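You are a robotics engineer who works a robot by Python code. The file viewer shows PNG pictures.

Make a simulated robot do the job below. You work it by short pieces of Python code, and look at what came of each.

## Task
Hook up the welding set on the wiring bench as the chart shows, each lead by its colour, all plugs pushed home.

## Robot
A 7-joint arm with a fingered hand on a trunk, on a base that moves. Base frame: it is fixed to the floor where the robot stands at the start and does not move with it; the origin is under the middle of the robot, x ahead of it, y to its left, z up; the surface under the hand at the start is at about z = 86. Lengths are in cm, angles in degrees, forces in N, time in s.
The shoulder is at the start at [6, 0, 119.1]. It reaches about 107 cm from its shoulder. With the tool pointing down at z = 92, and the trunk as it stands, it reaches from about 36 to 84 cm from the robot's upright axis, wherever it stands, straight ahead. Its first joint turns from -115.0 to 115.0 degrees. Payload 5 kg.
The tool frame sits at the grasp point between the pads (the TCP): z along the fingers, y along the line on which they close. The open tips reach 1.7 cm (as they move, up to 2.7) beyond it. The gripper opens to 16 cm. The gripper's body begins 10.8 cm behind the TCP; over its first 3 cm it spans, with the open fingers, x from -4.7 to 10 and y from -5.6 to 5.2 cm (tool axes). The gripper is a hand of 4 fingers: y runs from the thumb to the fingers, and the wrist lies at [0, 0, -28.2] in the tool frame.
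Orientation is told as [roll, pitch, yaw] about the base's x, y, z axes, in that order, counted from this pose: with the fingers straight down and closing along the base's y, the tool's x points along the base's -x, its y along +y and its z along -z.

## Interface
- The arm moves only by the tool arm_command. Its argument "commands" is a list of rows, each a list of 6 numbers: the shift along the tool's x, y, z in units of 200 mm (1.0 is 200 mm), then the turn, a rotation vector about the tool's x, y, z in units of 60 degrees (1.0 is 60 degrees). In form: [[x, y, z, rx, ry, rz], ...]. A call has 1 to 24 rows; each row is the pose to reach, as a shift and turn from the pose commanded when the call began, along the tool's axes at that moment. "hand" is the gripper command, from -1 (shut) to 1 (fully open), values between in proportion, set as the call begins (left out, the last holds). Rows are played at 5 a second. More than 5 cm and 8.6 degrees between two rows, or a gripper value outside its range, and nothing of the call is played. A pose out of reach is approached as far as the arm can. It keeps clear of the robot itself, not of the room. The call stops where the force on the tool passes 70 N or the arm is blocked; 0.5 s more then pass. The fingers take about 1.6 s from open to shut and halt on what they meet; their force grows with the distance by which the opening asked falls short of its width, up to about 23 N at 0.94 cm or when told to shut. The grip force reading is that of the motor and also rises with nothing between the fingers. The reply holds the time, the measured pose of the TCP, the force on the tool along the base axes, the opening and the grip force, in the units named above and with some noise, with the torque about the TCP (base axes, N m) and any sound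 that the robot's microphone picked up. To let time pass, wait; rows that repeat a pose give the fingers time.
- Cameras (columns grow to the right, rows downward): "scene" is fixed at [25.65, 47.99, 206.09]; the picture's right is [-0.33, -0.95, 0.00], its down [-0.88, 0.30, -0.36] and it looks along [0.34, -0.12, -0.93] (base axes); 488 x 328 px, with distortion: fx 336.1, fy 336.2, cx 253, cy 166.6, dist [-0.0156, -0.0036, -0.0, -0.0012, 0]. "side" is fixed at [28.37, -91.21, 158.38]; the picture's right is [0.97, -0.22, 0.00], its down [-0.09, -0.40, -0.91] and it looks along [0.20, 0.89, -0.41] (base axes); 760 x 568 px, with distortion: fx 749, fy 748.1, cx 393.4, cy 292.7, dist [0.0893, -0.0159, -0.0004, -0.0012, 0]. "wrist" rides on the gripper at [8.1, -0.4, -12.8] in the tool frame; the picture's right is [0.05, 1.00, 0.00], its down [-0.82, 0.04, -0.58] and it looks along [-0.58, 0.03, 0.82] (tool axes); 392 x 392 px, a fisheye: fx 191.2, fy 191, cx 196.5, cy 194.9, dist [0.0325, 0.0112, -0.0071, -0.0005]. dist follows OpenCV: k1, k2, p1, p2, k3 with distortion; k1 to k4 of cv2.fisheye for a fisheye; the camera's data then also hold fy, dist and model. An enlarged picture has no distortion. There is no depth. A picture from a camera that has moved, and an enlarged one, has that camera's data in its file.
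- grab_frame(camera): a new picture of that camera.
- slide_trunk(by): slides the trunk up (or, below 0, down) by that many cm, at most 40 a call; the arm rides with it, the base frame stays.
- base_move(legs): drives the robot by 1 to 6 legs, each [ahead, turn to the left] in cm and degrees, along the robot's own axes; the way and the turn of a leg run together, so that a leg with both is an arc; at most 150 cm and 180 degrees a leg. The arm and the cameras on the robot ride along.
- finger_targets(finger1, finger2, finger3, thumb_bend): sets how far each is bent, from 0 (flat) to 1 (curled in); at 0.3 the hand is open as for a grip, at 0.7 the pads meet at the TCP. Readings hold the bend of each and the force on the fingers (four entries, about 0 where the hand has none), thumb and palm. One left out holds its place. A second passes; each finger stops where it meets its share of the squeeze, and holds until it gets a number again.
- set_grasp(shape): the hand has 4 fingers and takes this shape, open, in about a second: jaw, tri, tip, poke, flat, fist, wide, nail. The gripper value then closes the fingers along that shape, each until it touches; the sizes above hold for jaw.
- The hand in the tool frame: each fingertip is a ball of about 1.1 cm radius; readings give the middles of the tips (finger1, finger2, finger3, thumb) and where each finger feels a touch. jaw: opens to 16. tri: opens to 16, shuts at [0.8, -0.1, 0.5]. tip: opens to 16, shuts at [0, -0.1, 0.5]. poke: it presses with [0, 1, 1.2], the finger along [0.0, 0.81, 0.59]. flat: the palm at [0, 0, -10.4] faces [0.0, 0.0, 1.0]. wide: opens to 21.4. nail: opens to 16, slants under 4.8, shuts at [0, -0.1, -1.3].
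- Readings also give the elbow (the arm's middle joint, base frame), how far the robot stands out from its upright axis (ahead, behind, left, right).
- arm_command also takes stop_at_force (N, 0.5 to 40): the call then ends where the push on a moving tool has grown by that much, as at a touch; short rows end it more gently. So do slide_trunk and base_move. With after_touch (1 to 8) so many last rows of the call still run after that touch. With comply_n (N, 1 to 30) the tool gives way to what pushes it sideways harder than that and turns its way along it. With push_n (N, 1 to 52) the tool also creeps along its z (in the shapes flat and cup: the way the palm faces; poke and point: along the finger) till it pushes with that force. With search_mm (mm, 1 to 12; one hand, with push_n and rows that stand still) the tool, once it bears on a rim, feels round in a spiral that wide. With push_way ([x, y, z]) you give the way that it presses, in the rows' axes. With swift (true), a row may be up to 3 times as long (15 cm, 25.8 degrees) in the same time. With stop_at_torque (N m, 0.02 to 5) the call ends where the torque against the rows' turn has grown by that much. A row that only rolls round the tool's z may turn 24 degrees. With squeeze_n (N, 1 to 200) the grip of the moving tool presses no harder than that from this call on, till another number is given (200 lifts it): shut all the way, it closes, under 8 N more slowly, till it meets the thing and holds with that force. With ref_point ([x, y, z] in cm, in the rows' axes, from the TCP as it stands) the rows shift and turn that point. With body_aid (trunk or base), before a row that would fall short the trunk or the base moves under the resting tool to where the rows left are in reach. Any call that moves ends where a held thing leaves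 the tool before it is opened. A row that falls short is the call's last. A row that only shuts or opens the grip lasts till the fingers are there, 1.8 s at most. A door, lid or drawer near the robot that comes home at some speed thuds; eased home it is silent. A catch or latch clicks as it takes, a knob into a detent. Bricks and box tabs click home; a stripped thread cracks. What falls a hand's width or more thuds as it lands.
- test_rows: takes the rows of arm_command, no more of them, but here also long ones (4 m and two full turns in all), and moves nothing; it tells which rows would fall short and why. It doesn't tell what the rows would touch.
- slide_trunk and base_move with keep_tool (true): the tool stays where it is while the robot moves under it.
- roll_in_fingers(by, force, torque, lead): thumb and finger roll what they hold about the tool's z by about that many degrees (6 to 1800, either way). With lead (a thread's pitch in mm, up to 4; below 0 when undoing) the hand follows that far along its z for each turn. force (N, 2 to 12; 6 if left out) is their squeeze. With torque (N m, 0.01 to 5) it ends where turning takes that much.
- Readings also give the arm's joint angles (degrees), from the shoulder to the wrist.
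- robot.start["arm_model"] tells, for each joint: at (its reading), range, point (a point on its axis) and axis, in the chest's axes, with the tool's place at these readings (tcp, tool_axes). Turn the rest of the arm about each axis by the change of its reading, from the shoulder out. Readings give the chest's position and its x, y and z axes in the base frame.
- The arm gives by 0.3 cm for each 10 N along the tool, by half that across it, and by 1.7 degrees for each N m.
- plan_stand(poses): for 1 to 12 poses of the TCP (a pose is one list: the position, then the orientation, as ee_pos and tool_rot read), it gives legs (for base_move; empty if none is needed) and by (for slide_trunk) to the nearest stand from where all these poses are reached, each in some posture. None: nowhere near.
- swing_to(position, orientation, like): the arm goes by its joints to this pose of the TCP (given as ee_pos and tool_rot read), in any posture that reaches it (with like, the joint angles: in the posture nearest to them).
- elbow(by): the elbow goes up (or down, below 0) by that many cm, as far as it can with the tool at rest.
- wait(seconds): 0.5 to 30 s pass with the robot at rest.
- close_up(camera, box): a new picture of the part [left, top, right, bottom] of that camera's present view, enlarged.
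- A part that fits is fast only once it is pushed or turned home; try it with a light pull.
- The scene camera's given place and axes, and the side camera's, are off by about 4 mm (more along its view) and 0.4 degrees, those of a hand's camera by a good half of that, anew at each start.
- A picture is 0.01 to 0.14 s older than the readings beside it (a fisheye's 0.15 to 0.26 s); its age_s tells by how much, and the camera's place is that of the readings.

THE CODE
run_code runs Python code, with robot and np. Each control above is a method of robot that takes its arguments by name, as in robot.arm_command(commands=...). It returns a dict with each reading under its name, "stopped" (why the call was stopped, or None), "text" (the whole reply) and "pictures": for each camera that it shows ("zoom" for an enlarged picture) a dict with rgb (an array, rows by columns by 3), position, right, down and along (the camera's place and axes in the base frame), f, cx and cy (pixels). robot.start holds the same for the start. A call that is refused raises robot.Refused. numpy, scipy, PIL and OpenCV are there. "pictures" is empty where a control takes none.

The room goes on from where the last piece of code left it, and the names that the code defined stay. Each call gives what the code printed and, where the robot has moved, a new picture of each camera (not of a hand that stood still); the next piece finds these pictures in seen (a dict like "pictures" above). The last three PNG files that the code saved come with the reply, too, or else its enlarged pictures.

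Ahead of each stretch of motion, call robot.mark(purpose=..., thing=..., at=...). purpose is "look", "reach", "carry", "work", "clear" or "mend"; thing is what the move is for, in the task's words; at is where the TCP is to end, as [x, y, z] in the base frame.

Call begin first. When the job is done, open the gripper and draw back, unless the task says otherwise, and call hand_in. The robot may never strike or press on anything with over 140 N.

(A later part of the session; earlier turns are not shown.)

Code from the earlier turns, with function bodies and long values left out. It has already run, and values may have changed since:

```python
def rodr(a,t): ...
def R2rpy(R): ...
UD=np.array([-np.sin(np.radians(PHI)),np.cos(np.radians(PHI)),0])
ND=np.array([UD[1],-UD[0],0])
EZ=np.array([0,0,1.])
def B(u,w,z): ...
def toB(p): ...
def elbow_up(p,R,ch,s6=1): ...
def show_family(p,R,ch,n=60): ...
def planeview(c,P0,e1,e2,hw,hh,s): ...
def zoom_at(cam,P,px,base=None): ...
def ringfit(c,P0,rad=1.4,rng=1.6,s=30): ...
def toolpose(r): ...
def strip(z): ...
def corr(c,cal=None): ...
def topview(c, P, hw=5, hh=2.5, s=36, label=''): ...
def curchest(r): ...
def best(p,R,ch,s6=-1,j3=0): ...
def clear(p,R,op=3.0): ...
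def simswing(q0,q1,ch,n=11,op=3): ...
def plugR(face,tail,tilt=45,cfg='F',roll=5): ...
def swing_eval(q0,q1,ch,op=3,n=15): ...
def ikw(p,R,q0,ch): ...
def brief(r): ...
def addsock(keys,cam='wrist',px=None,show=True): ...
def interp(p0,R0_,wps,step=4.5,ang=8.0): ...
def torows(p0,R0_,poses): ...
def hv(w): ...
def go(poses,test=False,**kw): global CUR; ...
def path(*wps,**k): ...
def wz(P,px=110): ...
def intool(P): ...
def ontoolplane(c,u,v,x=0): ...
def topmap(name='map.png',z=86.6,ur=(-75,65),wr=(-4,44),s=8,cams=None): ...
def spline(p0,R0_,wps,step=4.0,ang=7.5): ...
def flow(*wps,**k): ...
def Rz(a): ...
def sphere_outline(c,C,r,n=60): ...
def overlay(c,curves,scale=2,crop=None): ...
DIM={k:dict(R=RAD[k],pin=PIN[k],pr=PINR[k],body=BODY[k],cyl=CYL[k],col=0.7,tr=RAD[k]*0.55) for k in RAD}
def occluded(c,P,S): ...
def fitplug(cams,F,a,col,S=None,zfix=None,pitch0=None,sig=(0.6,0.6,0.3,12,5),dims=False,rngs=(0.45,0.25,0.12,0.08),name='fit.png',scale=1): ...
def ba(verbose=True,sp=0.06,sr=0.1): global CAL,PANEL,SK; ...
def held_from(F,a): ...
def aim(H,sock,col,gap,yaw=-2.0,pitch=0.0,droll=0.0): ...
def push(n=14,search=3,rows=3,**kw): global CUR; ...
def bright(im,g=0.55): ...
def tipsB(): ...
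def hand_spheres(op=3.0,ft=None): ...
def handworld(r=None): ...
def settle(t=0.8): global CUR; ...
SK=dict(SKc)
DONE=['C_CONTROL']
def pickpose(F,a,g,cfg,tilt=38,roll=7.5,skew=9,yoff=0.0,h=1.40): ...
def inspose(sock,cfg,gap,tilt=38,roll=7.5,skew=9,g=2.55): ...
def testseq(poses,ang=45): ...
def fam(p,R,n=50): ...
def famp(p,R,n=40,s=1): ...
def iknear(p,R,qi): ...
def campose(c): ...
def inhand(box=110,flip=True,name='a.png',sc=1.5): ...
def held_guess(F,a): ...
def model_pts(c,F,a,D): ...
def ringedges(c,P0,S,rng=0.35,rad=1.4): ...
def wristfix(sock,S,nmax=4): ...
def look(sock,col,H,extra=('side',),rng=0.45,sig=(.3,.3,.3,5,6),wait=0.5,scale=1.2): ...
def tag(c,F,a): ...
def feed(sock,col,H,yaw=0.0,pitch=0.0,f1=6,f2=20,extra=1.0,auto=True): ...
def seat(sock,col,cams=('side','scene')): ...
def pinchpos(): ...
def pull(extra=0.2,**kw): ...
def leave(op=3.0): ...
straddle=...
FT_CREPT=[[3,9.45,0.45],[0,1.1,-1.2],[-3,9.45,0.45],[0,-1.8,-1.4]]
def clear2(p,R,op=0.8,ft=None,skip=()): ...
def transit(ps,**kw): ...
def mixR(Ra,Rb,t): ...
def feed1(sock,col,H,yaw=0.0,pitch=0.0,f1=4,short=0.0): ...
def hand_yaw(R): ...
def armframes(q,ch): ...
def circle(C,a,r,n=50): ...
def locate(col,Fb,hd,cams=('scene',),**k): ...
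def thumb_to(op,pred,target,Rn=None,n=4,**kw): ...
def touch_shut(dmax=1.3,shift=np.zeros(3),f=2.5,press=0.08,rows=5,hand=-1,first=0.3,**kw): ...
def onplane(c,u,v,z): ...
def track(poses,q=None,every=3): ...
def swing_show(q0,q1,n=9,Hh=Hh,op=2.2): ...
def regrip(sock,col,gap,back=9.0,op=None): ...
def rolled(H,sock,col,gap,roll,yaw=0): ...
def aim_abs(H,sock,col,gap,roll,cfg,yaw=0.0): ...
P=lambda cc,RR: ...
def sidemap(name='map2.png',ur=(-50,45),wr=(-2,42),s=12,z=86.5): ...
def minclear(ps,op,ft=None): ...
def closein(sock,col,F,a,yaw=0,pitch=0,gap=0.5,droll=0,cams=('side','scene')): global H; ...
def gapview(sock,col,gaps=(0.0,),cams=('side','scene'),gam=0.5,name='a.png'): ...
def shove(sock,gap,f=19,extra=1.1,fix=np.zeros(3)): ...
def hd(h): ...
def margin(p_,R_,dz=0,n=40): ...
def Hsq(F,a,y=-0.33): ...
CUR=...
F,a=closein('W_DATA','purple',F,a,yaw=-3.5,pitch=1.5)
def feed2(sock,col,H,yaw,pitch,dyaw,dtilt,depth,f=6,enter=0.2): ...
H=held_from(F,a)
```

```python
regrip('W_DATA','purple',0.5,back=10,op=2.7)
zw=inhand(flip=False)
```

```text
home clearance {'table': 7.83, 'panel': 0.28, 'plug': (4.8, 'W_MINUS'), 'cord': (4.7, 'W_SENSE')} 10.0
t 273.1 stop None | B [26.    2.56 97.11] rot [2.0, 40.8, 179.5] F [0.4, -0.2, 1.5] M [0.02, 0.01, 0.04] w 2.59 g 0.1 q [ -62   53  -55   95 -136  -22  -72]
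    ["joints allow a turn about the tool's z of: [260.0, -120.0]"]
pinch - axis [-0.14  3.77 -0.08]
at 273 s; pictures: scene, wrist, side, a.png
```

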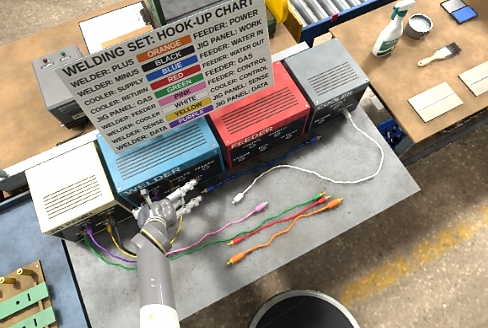

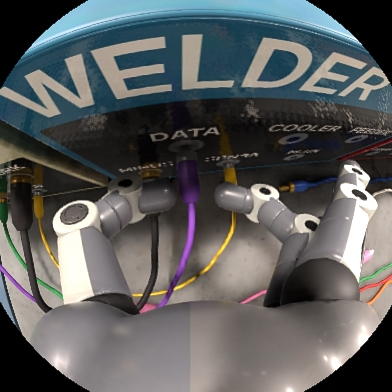

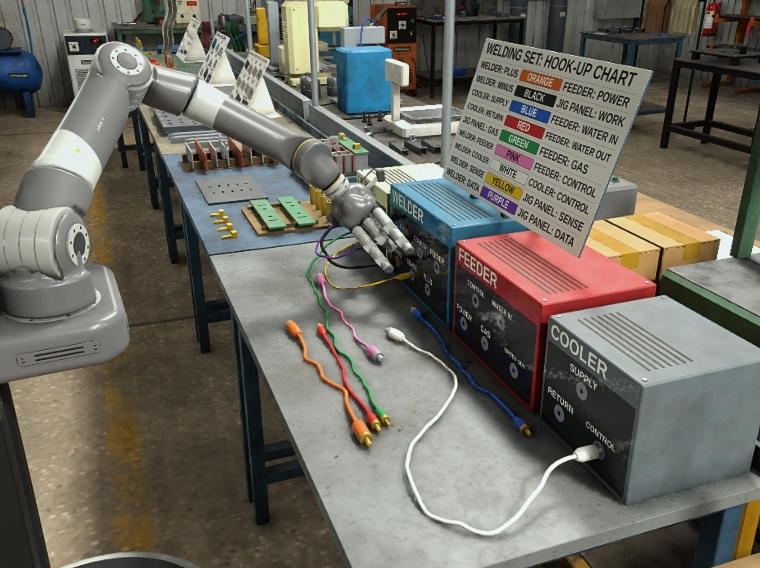

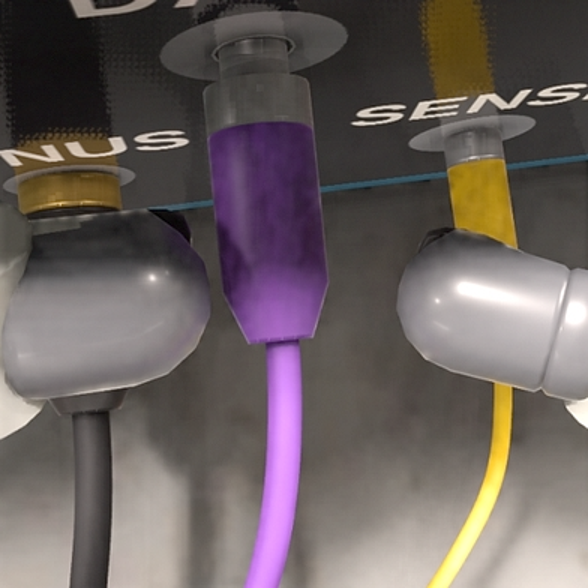

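```python
s=shove('W_DATA',0.5,f=21,extra=1.15,fix=UD*0.1-ND*0.08); print(s)
settle(0.1); gapview('W_DATA','purple',(0.0,),cams=('wrist','scene'))
```

```text
t 276.9 stop None | B [26.04  1.99 97.12] rot [2.3, 40.7, -179.9] F [-19.0, -1.2, 2.0] M [-0.01, -0.15, 0.2] w 0.68 g 23.0 q [ -61   54  -54   93 -136  -23  -72]
    ['touch: [-, [0.15, 0.46, -0.97], -, [0.47, -1.16, -0.54]]', "joints allow a turn about the tool's z of: [260.0, -120.0]", 'heard: snap']
went [ 0.23 -0.52  0.21] [0.0, 28.1, 0.1, 0.0, 25.8, 0.0] [0.27, 0.74, 0.27, 0.56]
True
at 277 s; pictures: scene, wrist, side, a.png
```

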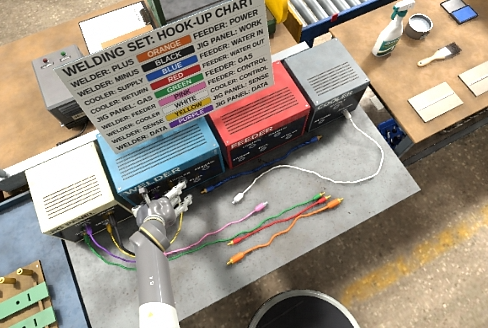

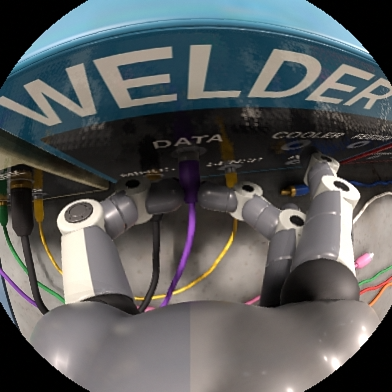

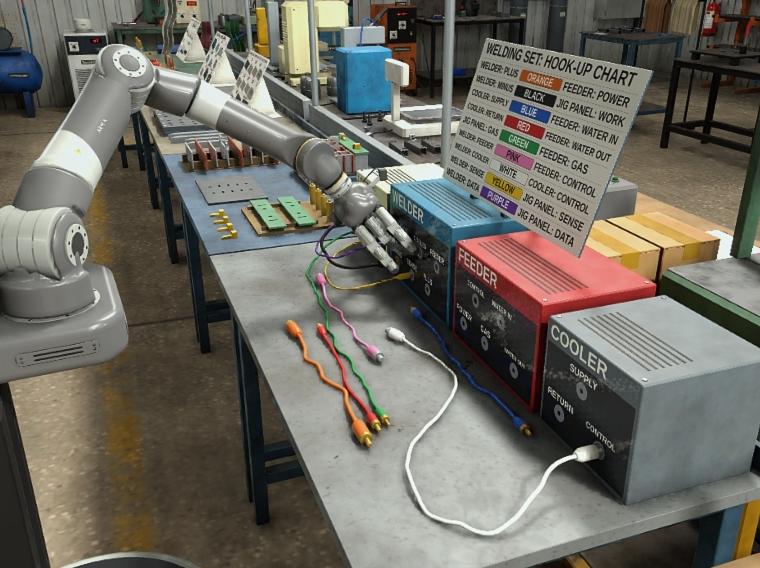

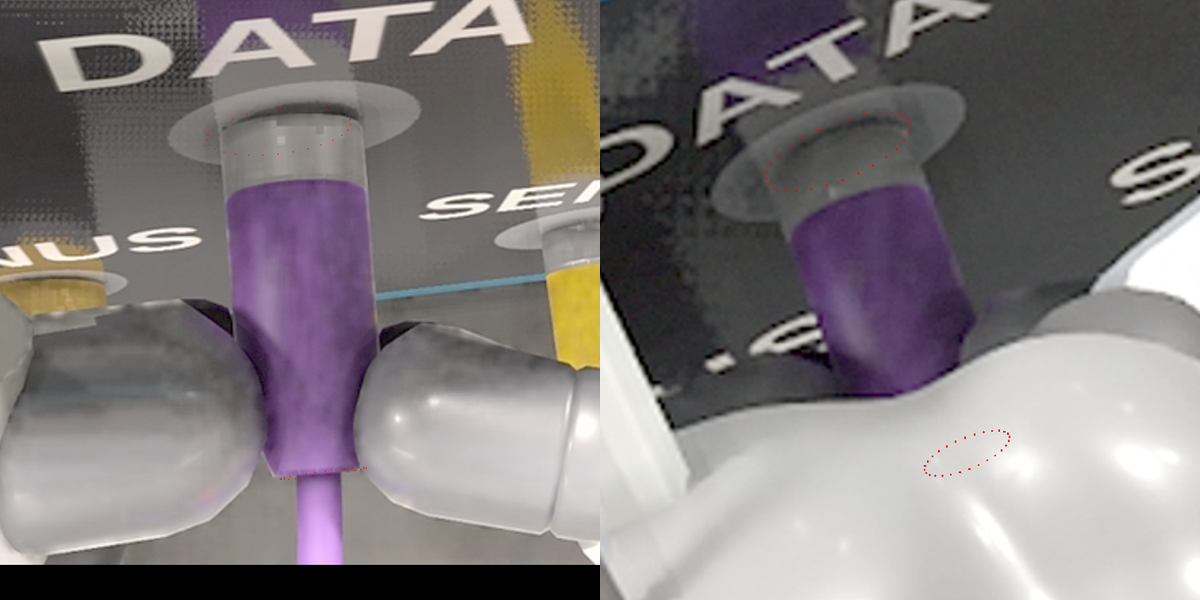

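```python
robot.mark(purpose='work',thing='light pull on purple plug',at=(toolpose(CUR)[0]-ND*0.5).tolist())
pull(0.4); DONE.append('W_DATA')
Fo,ao=locate('orange',(-30.9,29.0),-90,cams=('scene','side'))
Fr,ar=locate('red',(-27.3,26.1),-90,cams=('scene','side'))
Fg,ag=locate('green',(-26.2,24.1),-90,cams=('scene','side'))
topmap(ur=(-45,0),wr=(8,40),s=24)
```

```text
t 278.2 stop None | B [26.05  2.16 97.22] rot [1.9, 40.8, 179.8] F [4.4, 2.7, 0.5] M [0.02, 0.07, 0.07] w 0.51 g 23.5 q [ -62   53  -55   94 -136  -22  -72]
    ['mean force: [3.24, 2.94, 0.86]', 'touch: [-, [0.15, 0.32, -0.9], -, [0.36, -1.29, -0.57]]', "joints allow a turn about the tool's z of: [260.0, -120.0]"]
pull: went [0.02 0.18 0.3 ] [0.1, 18.7, 0.1, 0.1, 21.7, 0.0] [0.27, 0.74, 0.27, 0.56]
orange face B [-30.5   29.17  87.1 ] head -90.3 pitch -0.1 sd [0.01 0.01 0.01 0.17 0.37] n [61, 61] {}
red face B [-27.04  26.2   86.8 ] head -91.0 pitch -0.1 sd [0.01 0.01 0.01 0.25 0.37] n [61, 61] {}
green face B [-26.02  24.16  86.71] head -88.1 pitch -0.5 sd [0.01 0.01 0.01 0.38 0.64] n [61, 61] {}
at 278 s; pictures: scene, wrist, side, fit.png, map.png
```

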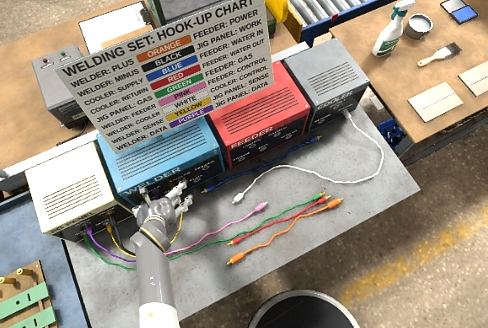

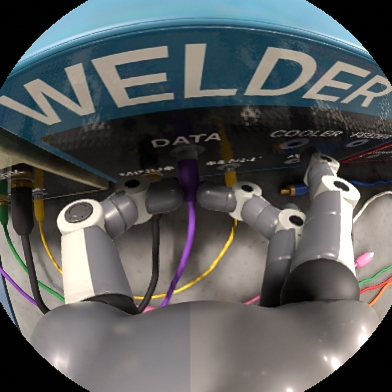

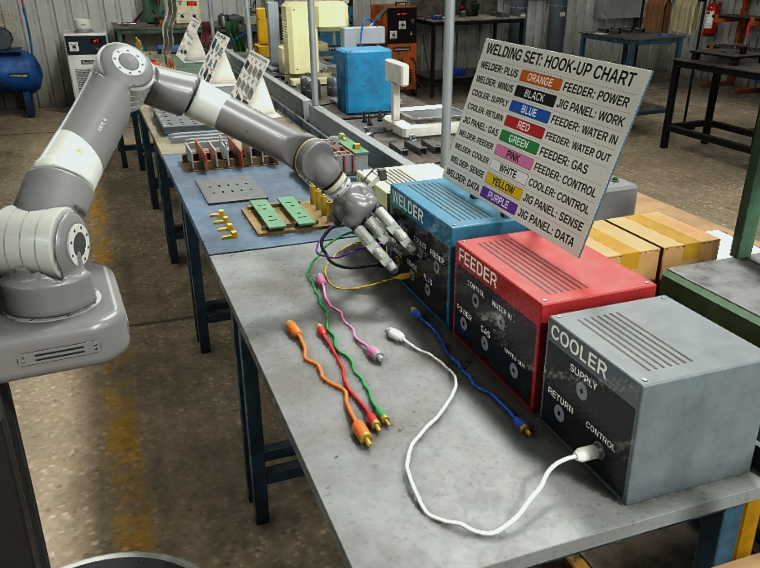

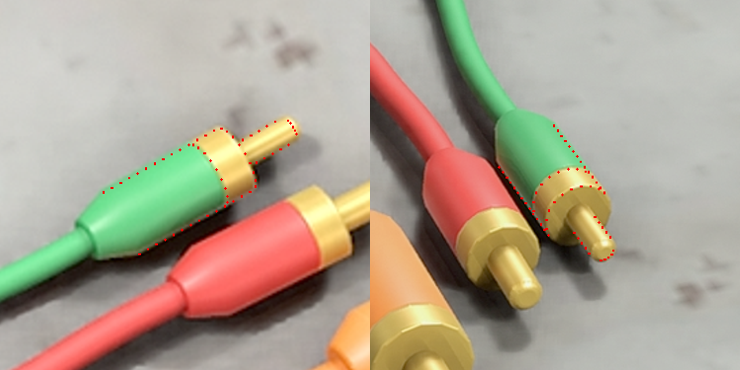

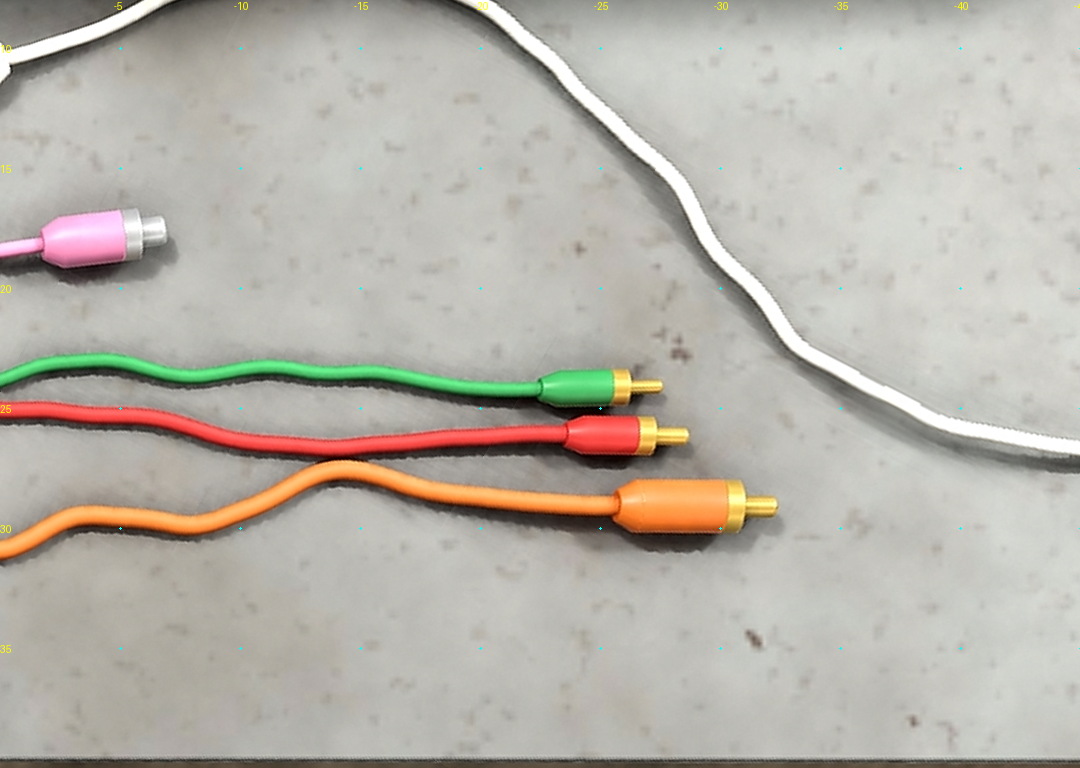

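```python
F,a=Fg,ag.copy(); a[2]=0; a/=np.linalg.norm(a)
pp,Rp=pickpose(F,a,2.6,'F',tilt=36,roll=11,skew=14); hov=pp+EZ*1.8
print(toB(pp),toB(pp+Rp@np.array([0,2.0,-1.25])),toB(pp+Rp@np.array([0,-2.5,-1.39])))
p,R=toolpose(CUR); hold,wp=leave(); ch=curchest(CUR)
w0=(p-ND*1.8+EZ*2.6,R)
wps=[(p-ND*7+EZ*4.5-UD*3,mixR(R,Rp,0.08)),(B(0,20,99),mixR(R,Rp,0.6)),(hov+EZ*3+UD*1.5,Rp),(hov,Rp)]
ps=[w0]+spline(*w0,wps); print(len(ps),go(ps,test=True)[:60],minclear(ps,2.4)); q=track(ps,every=5)
pi,Ri=inspose('F_GAS','F',0,tilt=35,roll=2,skew=4,g=2.5)
ps2=spline(pp,Rp,[(pp+EZ*7,Rp),(B(-17,17,99),mixR(Rp,Ri,0.6)),(pi-ND*5+EZ*1.5,Ri),(pi,Ri)]); track(ps2,q=q,every=3)
allp=ps[1::2]+ps2[1::2]+[ps2[-1]]; print(len(allp),go(allp,test=True)[:200])
```

```text
[-24.1   24.83  86.79] [-23.01  26.4   88.17] [-23.86  22.05  87.42]
17 every row is in reach
fingertips at the last pose, as now be {'table': 1.73, 'panel': 3.4, 'plug': (1.8, 'W_DATA'), 'cord': (1.5, 'W_DATA')}
0 [26.05  3.96 99.82] [ -65   50  -58   97 -137  -24  -72] 0.0
5 [ 12.93  15.48 100.91] [ -79   55  -77  111 -136  -42  -42] 0.0
10 [-4.9  21.38 98.12] [ -63   61  -79  112 -133  -55  -26] 0.0
15 [-22.3   24.82  91.87] [ -35   71  -73  100 -128  -65  -13] 0.0
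16 [-24.1   24.83  88.59] [ -31   74  -70   99 -127  -63  -14] 0.0
0 [-24.1   24.83  90.59] [ -32   72  -72   99 -127  -64  -14] 0.0
3 [-23.12  24.05  96.17] [ -39   63  -75  107 -131  -54  -33] 0.0
6 [-19.9   21.07  98.27] [ -44   53  -74  115 -134  -38  -57] 0.0
9 [-17.06  17.15  99.  ] [ -40   39  -65  118 -136  -23  -83] 0.0
12 [-15.49  12.39  96.1 ] [  -9   29  -30  117 -136   -7 -118] 0.0
15 [-14.82   5.01  91.53] [  25   37    7  105 -141   -5 -141] 0.0
16 [-14.82   1.35  90.52] [  20   42    1   98 -140   -8 -137] 0.0
17 every row is in reach
fingertips at the last pose, as now bent (base frame): [[74.9, 18.2, 92.2], [70.9, 26.4, 91.5], [70.0, 17.8, 88.7], [70.6, 29.5, 91.6]]
at 278 s; pictures: scene, wrist, side
```

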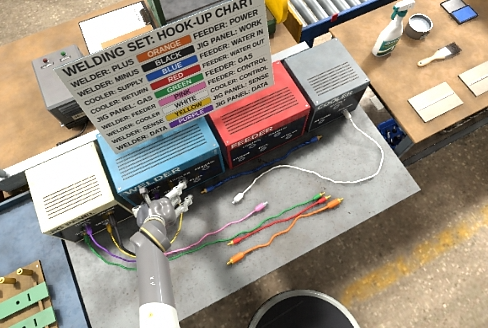

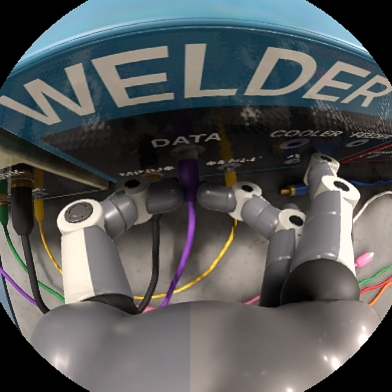

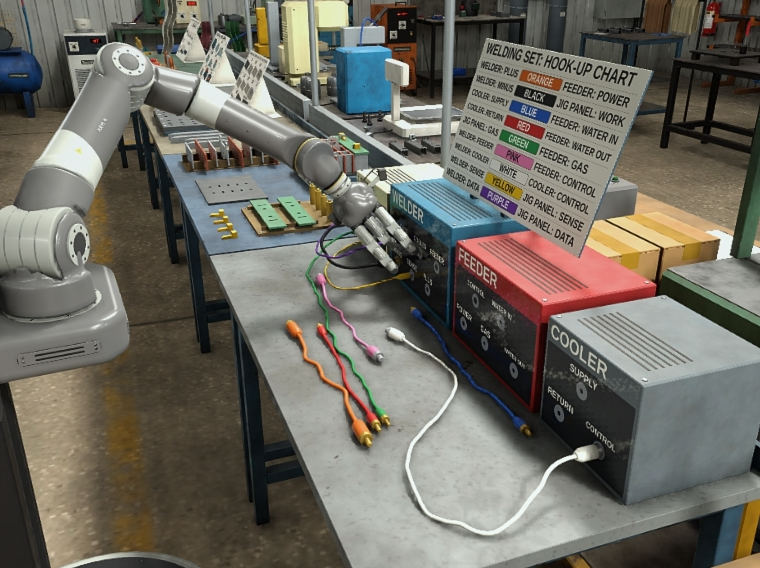

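```python
robot.mark(purpose='clear',thing='purple plug in W_DATA',at=w0[0].tolist())
go(hold+interp(p,R,[(*w0,1.6)]),hand=hv(2.3))
robot.mark(purpose='reach',thing='second green plug',at=hov.tolist())
if transit(flow(*wps)):
    settle(0.3); straddle(F,a,'green'); print(tipsB(),CUR['elbow'])
```

```text
t 280.7 stop None | B [26.06  4.07 99.65] rot [2.1, 40.8, 179.4] F [0.3, -0.5, -0.3] M [0.02, 0.04, 0.03] w 2.37 g 0.0 q [ -66   51  -58   97 -137  -24  -71]
    ["joints allow a turn about the tool's z of: [260.0, -120.0]"]
t 284.4 stop None | B [-24.19  24.88  88.69] rot [13.9, 35.3, 94.6] F [1.0, -0.2, -0.1] M [0.02, 0.01, 0.0] w 2.37 g 0.0 q [ -31   74  -70   99 -126  -63  -14]
    ["joints allow a turn about the tool's z of: [190.0, -180.0]"]
[[-23.31  36.52  93.99]
 [-23.05  26.65  90.02]
 [-18.39  36.26  90.58]
 [-23.91  22.25  89.35]] [29.04, 57.42, 124.09]
at 284 s; pictures: scene, wrist, side, a.png
```

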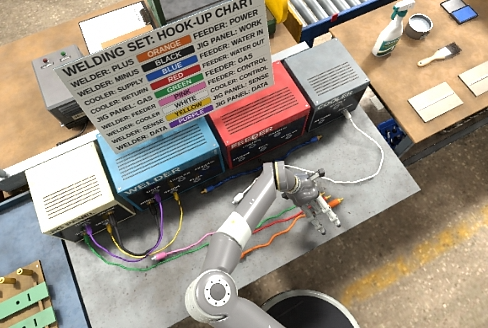

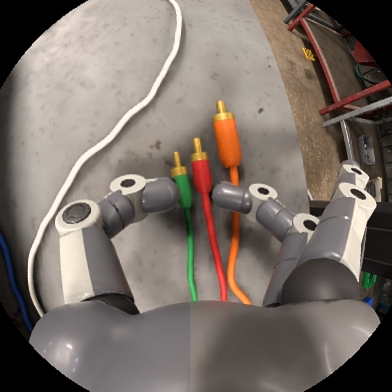

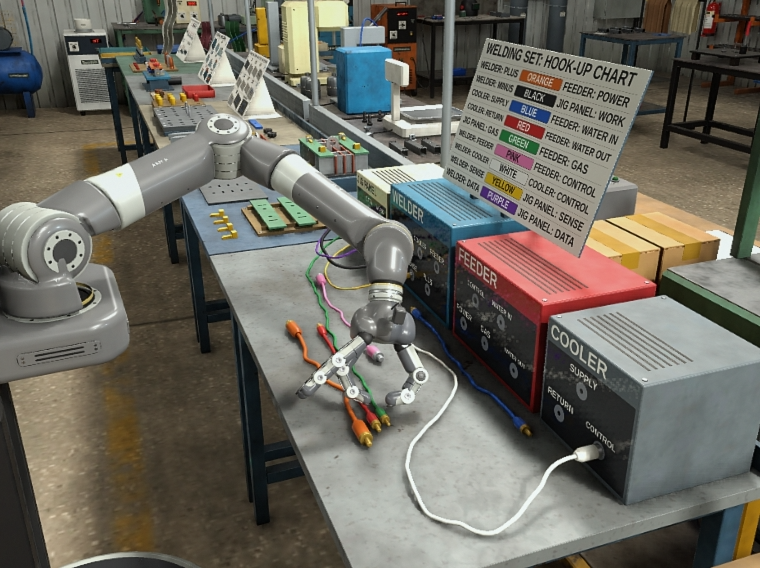

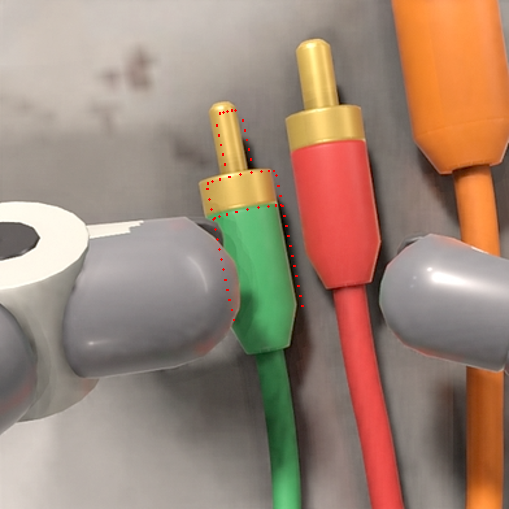

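```python
p,R=toolpose(CUR); yh=R[:,1].copy(); yh[2]=0; yh/=np.linalg.norm(yh); sh=-yh*0.38
go(path((p+sh-EZ*0.7,R,0.5),(p+sh-EZ*2.6,R,0.32)),stop_at_force=2.5); print(tipsB(),CUR['finger forces'])
zw=inhand(flip=False)
```

```text
t 286.5 stop stopped in row 8: the force on the tool changed by as much as was asked; the commanded pose now lies on the row's line, as far along as the tool got | B [-24.15  24.51  86.8 ] rot [13.7, 35.3, 94.6] F [0.6, 1.0, 1.6] M [0.01, 0.04, -0.05] w 2.3 g 0.1 q [ -31   76  -69   98 -126  -62  -14]
    ['touch: [-, [-0.21, 1.57, -0.31], -, -]', "joints allow a turn about the tool's z of: [190.0, -180.0]", "stopped in row 8: the force on the tool changed by as much as was asked; the commanded pose now lies on the row's line, as far along as the tool got"]
[[-23.28  36.16  92.07]
 [-23.    26.27  88.15]
 [-18.36  35.89  88.66]
 [-23.84  21.86  87.49]] [0.0, 0.7, 0.0, 0.1, 0.0, 0.0]
at 287 s; pictures: scene, wrist, side, a.png
```

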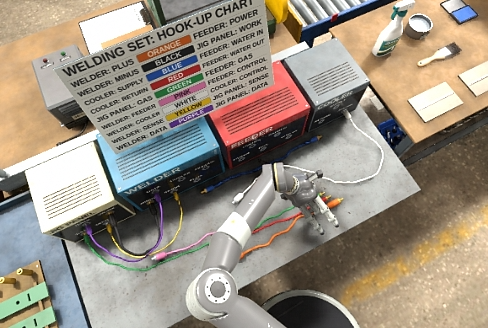

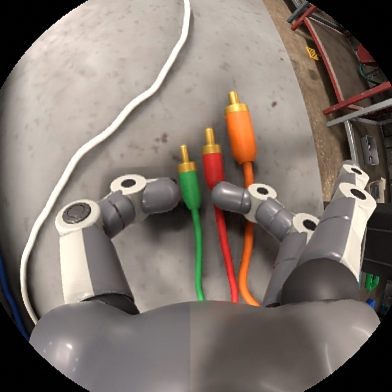

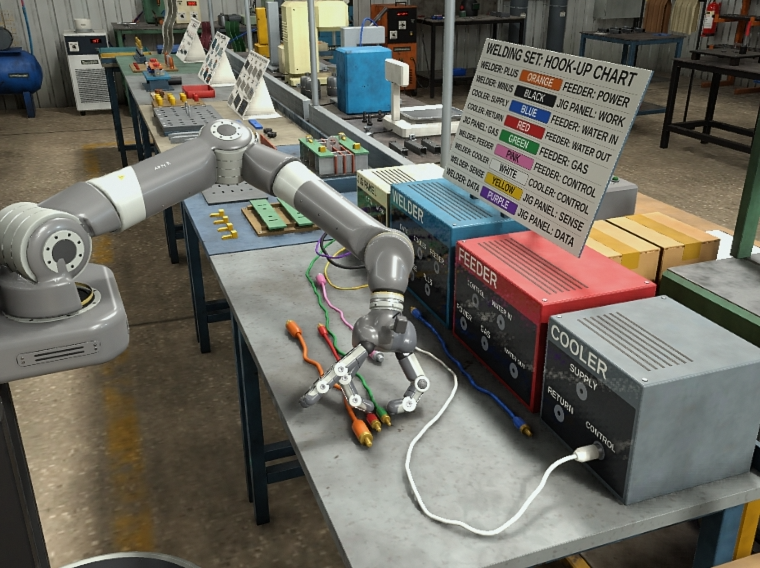

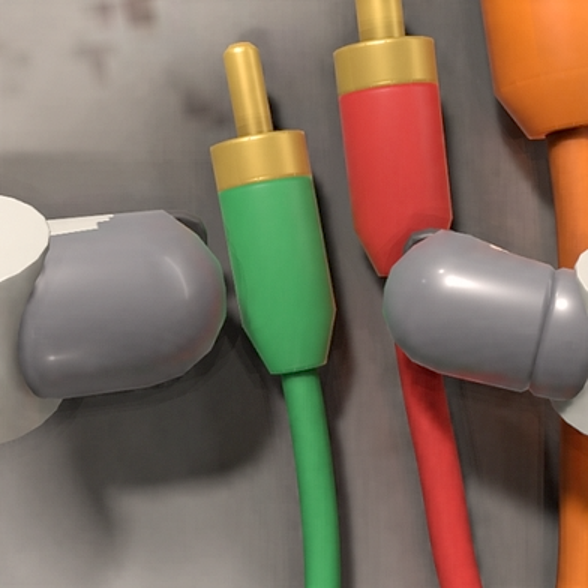

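```python
p,R=toolpose(CUR)
go([(p,R),(p-EZ*0.08,R),(p-EZ*0.16,R),(p-EZ*0.2,R),(p-EZ*0.2,R)],hand=-1); print(CUR['fingertips'],CUR['finger forces'],CUR['bend']); print(tipsB()[[1,3]])
zw=inhand(flip=False)
```

```text
t 288.9 stop None | B [-24.19  24.51  86.82] rot [13.9, 35.1, 94.6] F [0.8, 1.5, 7.3] M [0.07, 0.13, 0.0] w 0.51 g 23.2 q [ -31   76  -69   98 -126  -62  -14]
    ['touch: [-, [-0.46, 0.39, -0.3], [-3.61, 9.87, 0.88], [-0.28, -1.02, -0.12]]', "joints allow a turn about the tool's z of: [190.0, -180.0]"]
[[3.02, 9.9, 0.27], [0.0, 1.2, -1.17], [-2.99, 10.08, 0.19], [0.04, -1.78, -1.29]] [0.1, 20.1, 1.6, 0.0, 20.6, 0.0] [0.23, 0.74, 0.22, 0.58]
[[-23.31  25.34  87.99]
 [-23.88  22.45  87.52]]
at 289 s; pictures: scene, wrist, side, a.png
```

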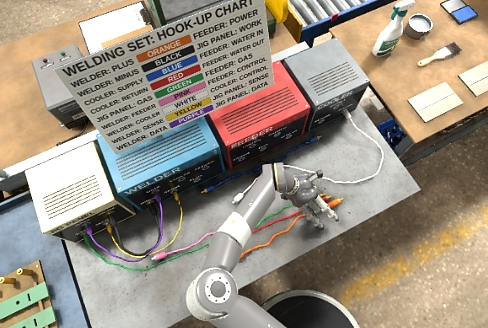

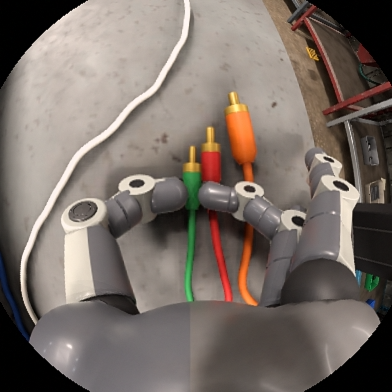

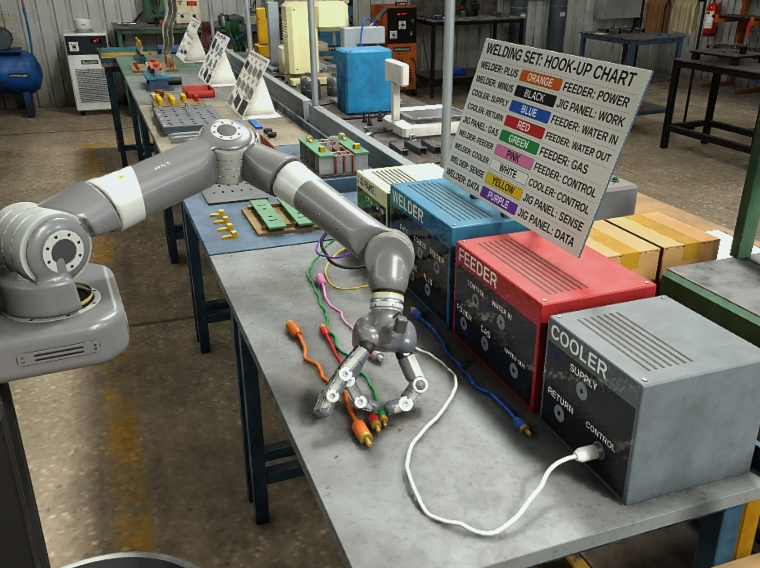

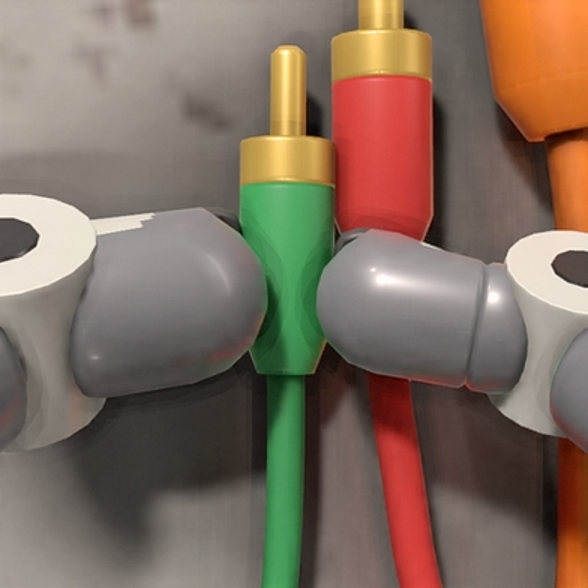

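```python
p,R=toolpose(CUR); H=Hsq(F,a); H=(H[0]+H[1]*0.05,H[1]); print(H); ch=curchest(CUR)
pa,Ra=aim_abs(H,'F_GAS','green',2.0,1,'F',yaw=-3); print(toB(pa),R2rpy(Ra))
ps=path((p+EZ*1.0,R,0.8))+spline(p+EZ*1.0,R,[(p+EZ*7+UD*1.5,mixR(R,Ra,0.06)),(B(-18.5,21,103),mixR(R,Ra,0.3)),(B(-15.5,11.5,101),mixR(R,Ra,0.75)),(pa-ND*1.5+EZ*2.5,Ra),(pa,Ra)],step=3.2,ang=7)
ph,Rh=aim_abs(H,'F_GAS','green',-1.35,1,'F',yaw=-3); print(len(ps),minclear(ps[3:],1.0,FT_CREPT)); track(ps+[(ph,Rh)],every=5)
t=go((ps+[(ph,Rh)])[-24:],test=True); print(t[:200])
def carry(ps,sock,col,H,cams=('side','scene')):
    robot.mark(purpose='carry',thing=col+' plug to '+sock,at=ps[-1][0].tolist())
    global CUR
    go(ps); print(CUR['fingertips'],CUR['finger forces'])
    if CUR['finger forces'][1]>5 and not CUR['stopped']:
        CUR=robot.finger_targets(finger1=0,finger3=0); print(CUR['fingertips'],CUR['finger forces'])
        F,a,_=look(sock,col,H,cams,wait=0.2); return F,a
    return None,None
if t.startswith('every'): F,a=carry(ps,'F_GAS','green',H)
```

```text
(array([ 1.43, -0.33,  0.98]), array([0.83, 0.  , 0.55]))
[-14.68   4.69  91.03] [   1.2    33.43 -174.02]
19 {'table': 2.05, 'panel': 1.71, 'plug': (9, ''), 'cord': (9, '')}
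0 [-24.24  24.49  87.3 ] [ -31   75  -69   97 -126  -63  -13] 0.0
5 [-20.59  23.31  99.49] [ -43   61  -79  107 -132  -58  -32] 0.0
10 [-16.74  16.72 102.51] [ -45   45  -74  112 -135  -37  -69] 0.0
15 [-15.02   9.23  98.64] [ -11   30  -34  110 -128  -18 -123] 0.01
19 [-14.68   1.34  91.03] [  11   43  -11   96 -119  -18 -148] 0.0
every row is in reach
fingertips at the last pose, as now bent (base frame): [[75.6, 18.0, 92.5], [71.5, 26.4, 91.9], [70.6, 17.3, 89.2], [71.2, 29.4, 92.0]]
t 293.2 stop None | B [-14.71   4.62  91.06] rot [1.3, 33.9, -174.1] F [0.0, -0.3, -0.2] M [-0.04, -0.01, -0.05] w 0.37 g 22.7 q [  16   39   -5  103 -115  -12 -159]
    ['touch: [-, [-0.36, 0.4, -0.31], -, [-0.39, -1.13, -0.05]]', "joints allow a turn about the tool's z of: [340.0, -50.0]"]
[[3.0, 9.83, 0.39], [0.0, 1.03, -1.29], [-3.0, 9.81, 0.42], [-0.01, -1.99, -1.18]] [0.0, 19.1, 0.0, 0.0, 19.2, 0.0]
[[2.98, 11.34, -0.48], [0.0, 1.03, -1.29], [-3.0, 12.52, -1.56], [0.02, -1.74, -1.16]] [0.0, 19.6, 0.0, 0.0, 19.6, 0.0]
rings [('F_GAS', 49), ('F_CONTROL', 41), ('F_WIN', 55), ('F_POWER', 36)] fix [-0.07  0.04 -0.12  0.02 -0.13 -0.04] rms 0.011
green face B [-14.45   2.81  90.73] head -5.8 pitch 1.0 sd [0.01 0.01 0.01 0.35 0.44] n [51, 24, 24] {}
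tip - socket (u,w,z) [-0.07  1.87 -0.24]
at 294 s; pictures: scene, wrist, side, fit.png
```

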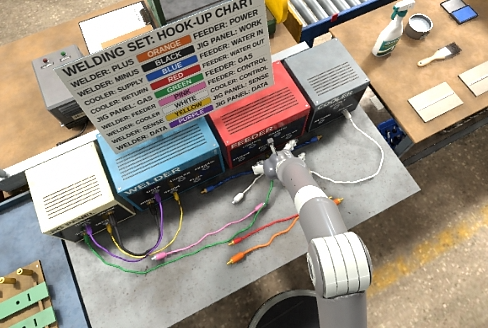

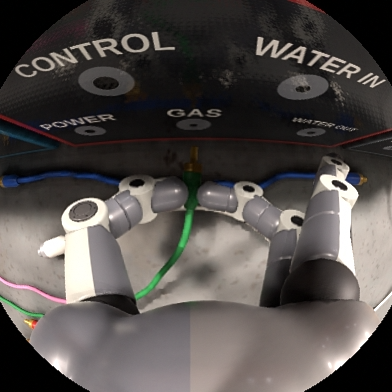

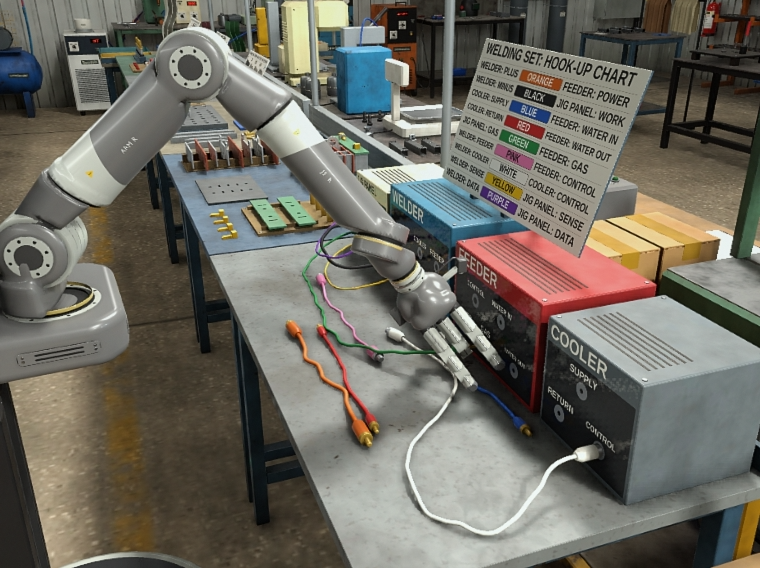

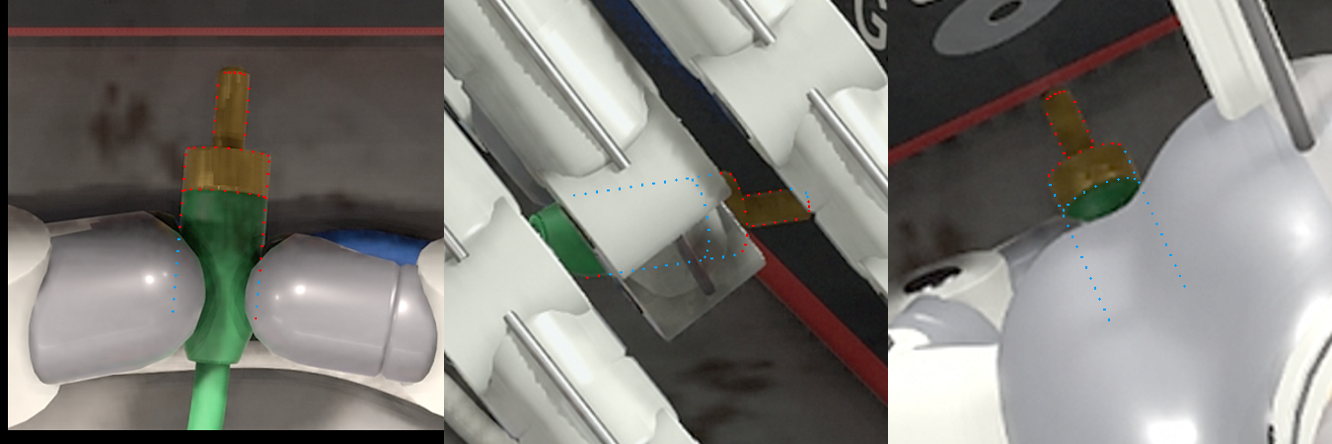

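```python
F,a=closein('F_GAS','green',F,a,yaw=-4.5,pitch=1.5); print(CUR['fingertips'])
```

```text
H (array([ 1.48, -0.44,  0.9 ]), array([0.84, 0.04, 0.54])) at the catch {'table': 3.61, 'panel': -0.71, 'plug': (9, ''), 'cord': (9, '')} 2.1
t 295.4 stop None | B [-14.86   3.29  91.19] rot [1.4, 34.3, -172.8] F [-0.9, 0.1, -0.6] M [0.04, -0.03, -0.03] w 12.09 g 19.6 q [  16   40   -6  100 -116  -14 -158]
    ['touch: [-, [-0.45, 0.32, -0.38], -, [-0.42, -1.1, -0.08]]', "joints allow a turn about the tool's z of: [330.0, -50.0]"]
rings [('F_GAS', 31), ('F_CONTROL', 41), ('F_WIN', 57), ('F_POWER', 36)] fix [-0.03  0.01  0.   -0.06 -0.07 -0.13] rms 0.011
green face B [-14.54   1.44  90.93] head -4.0 pitch 3.6 sd [0.01 0.01 0.01 0.4  0.66] n [51, 28, 23] {}
tip - socket (u,w,z) [-0.12  0.5   0.02]
[[2.94, 11.36, -0.59], [0.0, 1.03, -1.29], [-2.96, 12.57, -1.54], [0.02, -1.74, -1.16]]
at 295 s; pictures: scene, wrist, side, fit.png
```

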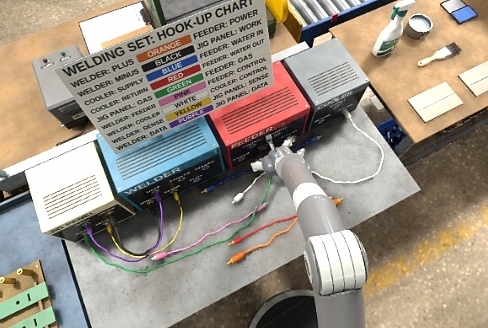

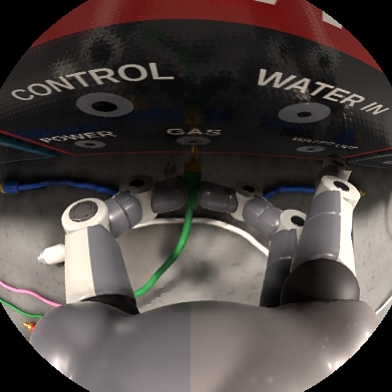

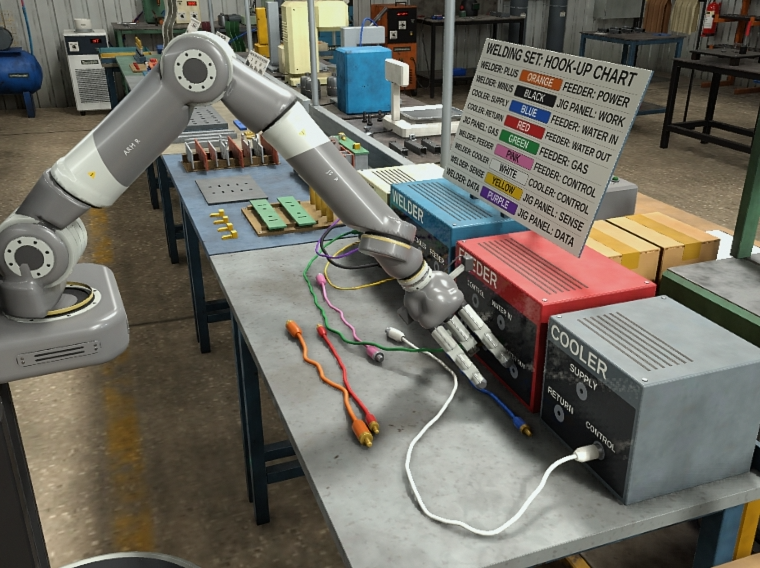

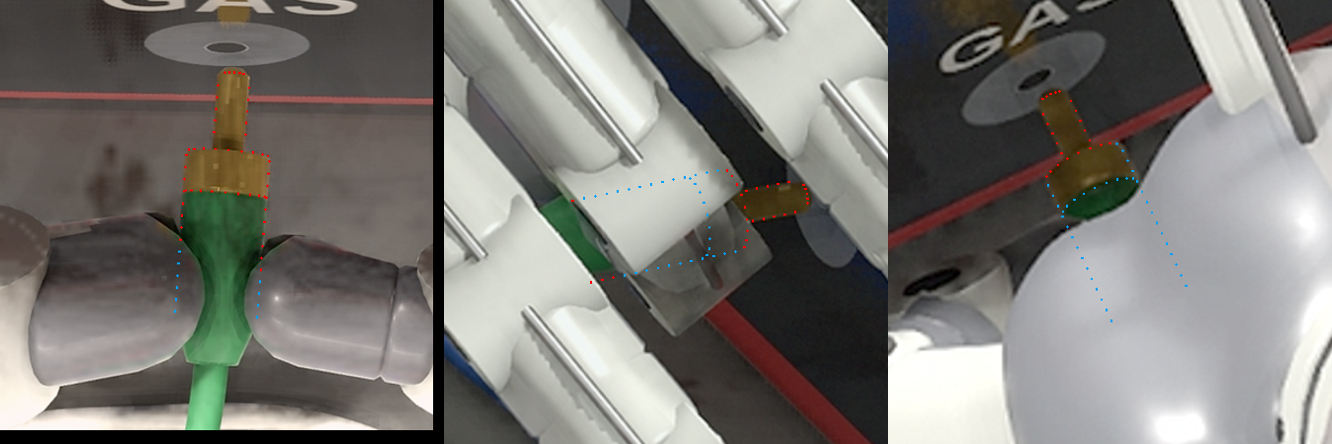

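```python
H=held_from(F,a)
robot.mark(purpose='work',thing='green plug into F_GAS',at=aim(H,'F_GAS','green',-1.35,yaw=-3.5)[0].tolist())
p0,R0=toolpose(CUR)
CUR=robot.finger_targets(finger1=0); print(CUR['fingertips'],CUR['finger forces'])
F,a,_=look('F_GAS','green',H,('side','scene'),wait=0.0); H=held_from(F,a)
feed2('F_GAS','green',H,-3.8,2.0,-3.5,4,1.05,f=6)
settle(0.1); gapview('F_GAS','green',(0.5,),cams=('wrist','scene'))
```

```text
[[2.93, 12.13, -1.13], [0.0, 1.03, -1.29], [-2.96, 12.57, -1.54], [0.02, -1.74, -1.16]] [0.1, 19.5, 0.0, 0.0, 19.5, 0.0]
rings [('F_GAS', 52), ('F_CONTROL', 40), ('F_WIN', 57), ('F_POWER', 44)] fix [-0.03  0.   -0.05  0.02 -0.13 -0.22] rms 0.01
green face B [-14.54   1.45  91.01] head -4.4 pitch 1.0 sd [0.01 0.01 0.01 0.39 0.46] n [50, 25, 24] {}
tip - socket (u,w,z) [-0.13  0.51  0.03]
9 {'table': 3.49, 'panel': 0.55, 'plug': (9, ''), 'cord': (9, '')}
t 298.4 stop stopped in row 9: the force on the tool changed by as much as was asked; the commanded pose now lies on the row's line, as far along as the tool got | B [-14.73   2.28  90.91] rot [1.1, 39.1, -175.9] F [2.4, 0.6, 0.7] M [0.01, 0.03, -0.02] w 12.46 g 18.9 q [  33   42   18  103 -120    3 -169]
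    ['touch: [-, [-0.49, 0.48, -0.18], -, [-0.27, -1.06, -0.06]]', "joints allow a turn about the tool's z of: [360.0, -50.0]", "stopped in row 9: the force on the tool changed by as much as was asked; the commanded pose now lies on the row's line, as far along as the tool got"]
pinch short of its aim by 0.36 [0.0, 18.4, 0.0, 0.0, 19.7, 0.0]
at 298 s; pictures: scene, wrist, side, fit.png, a.png
```

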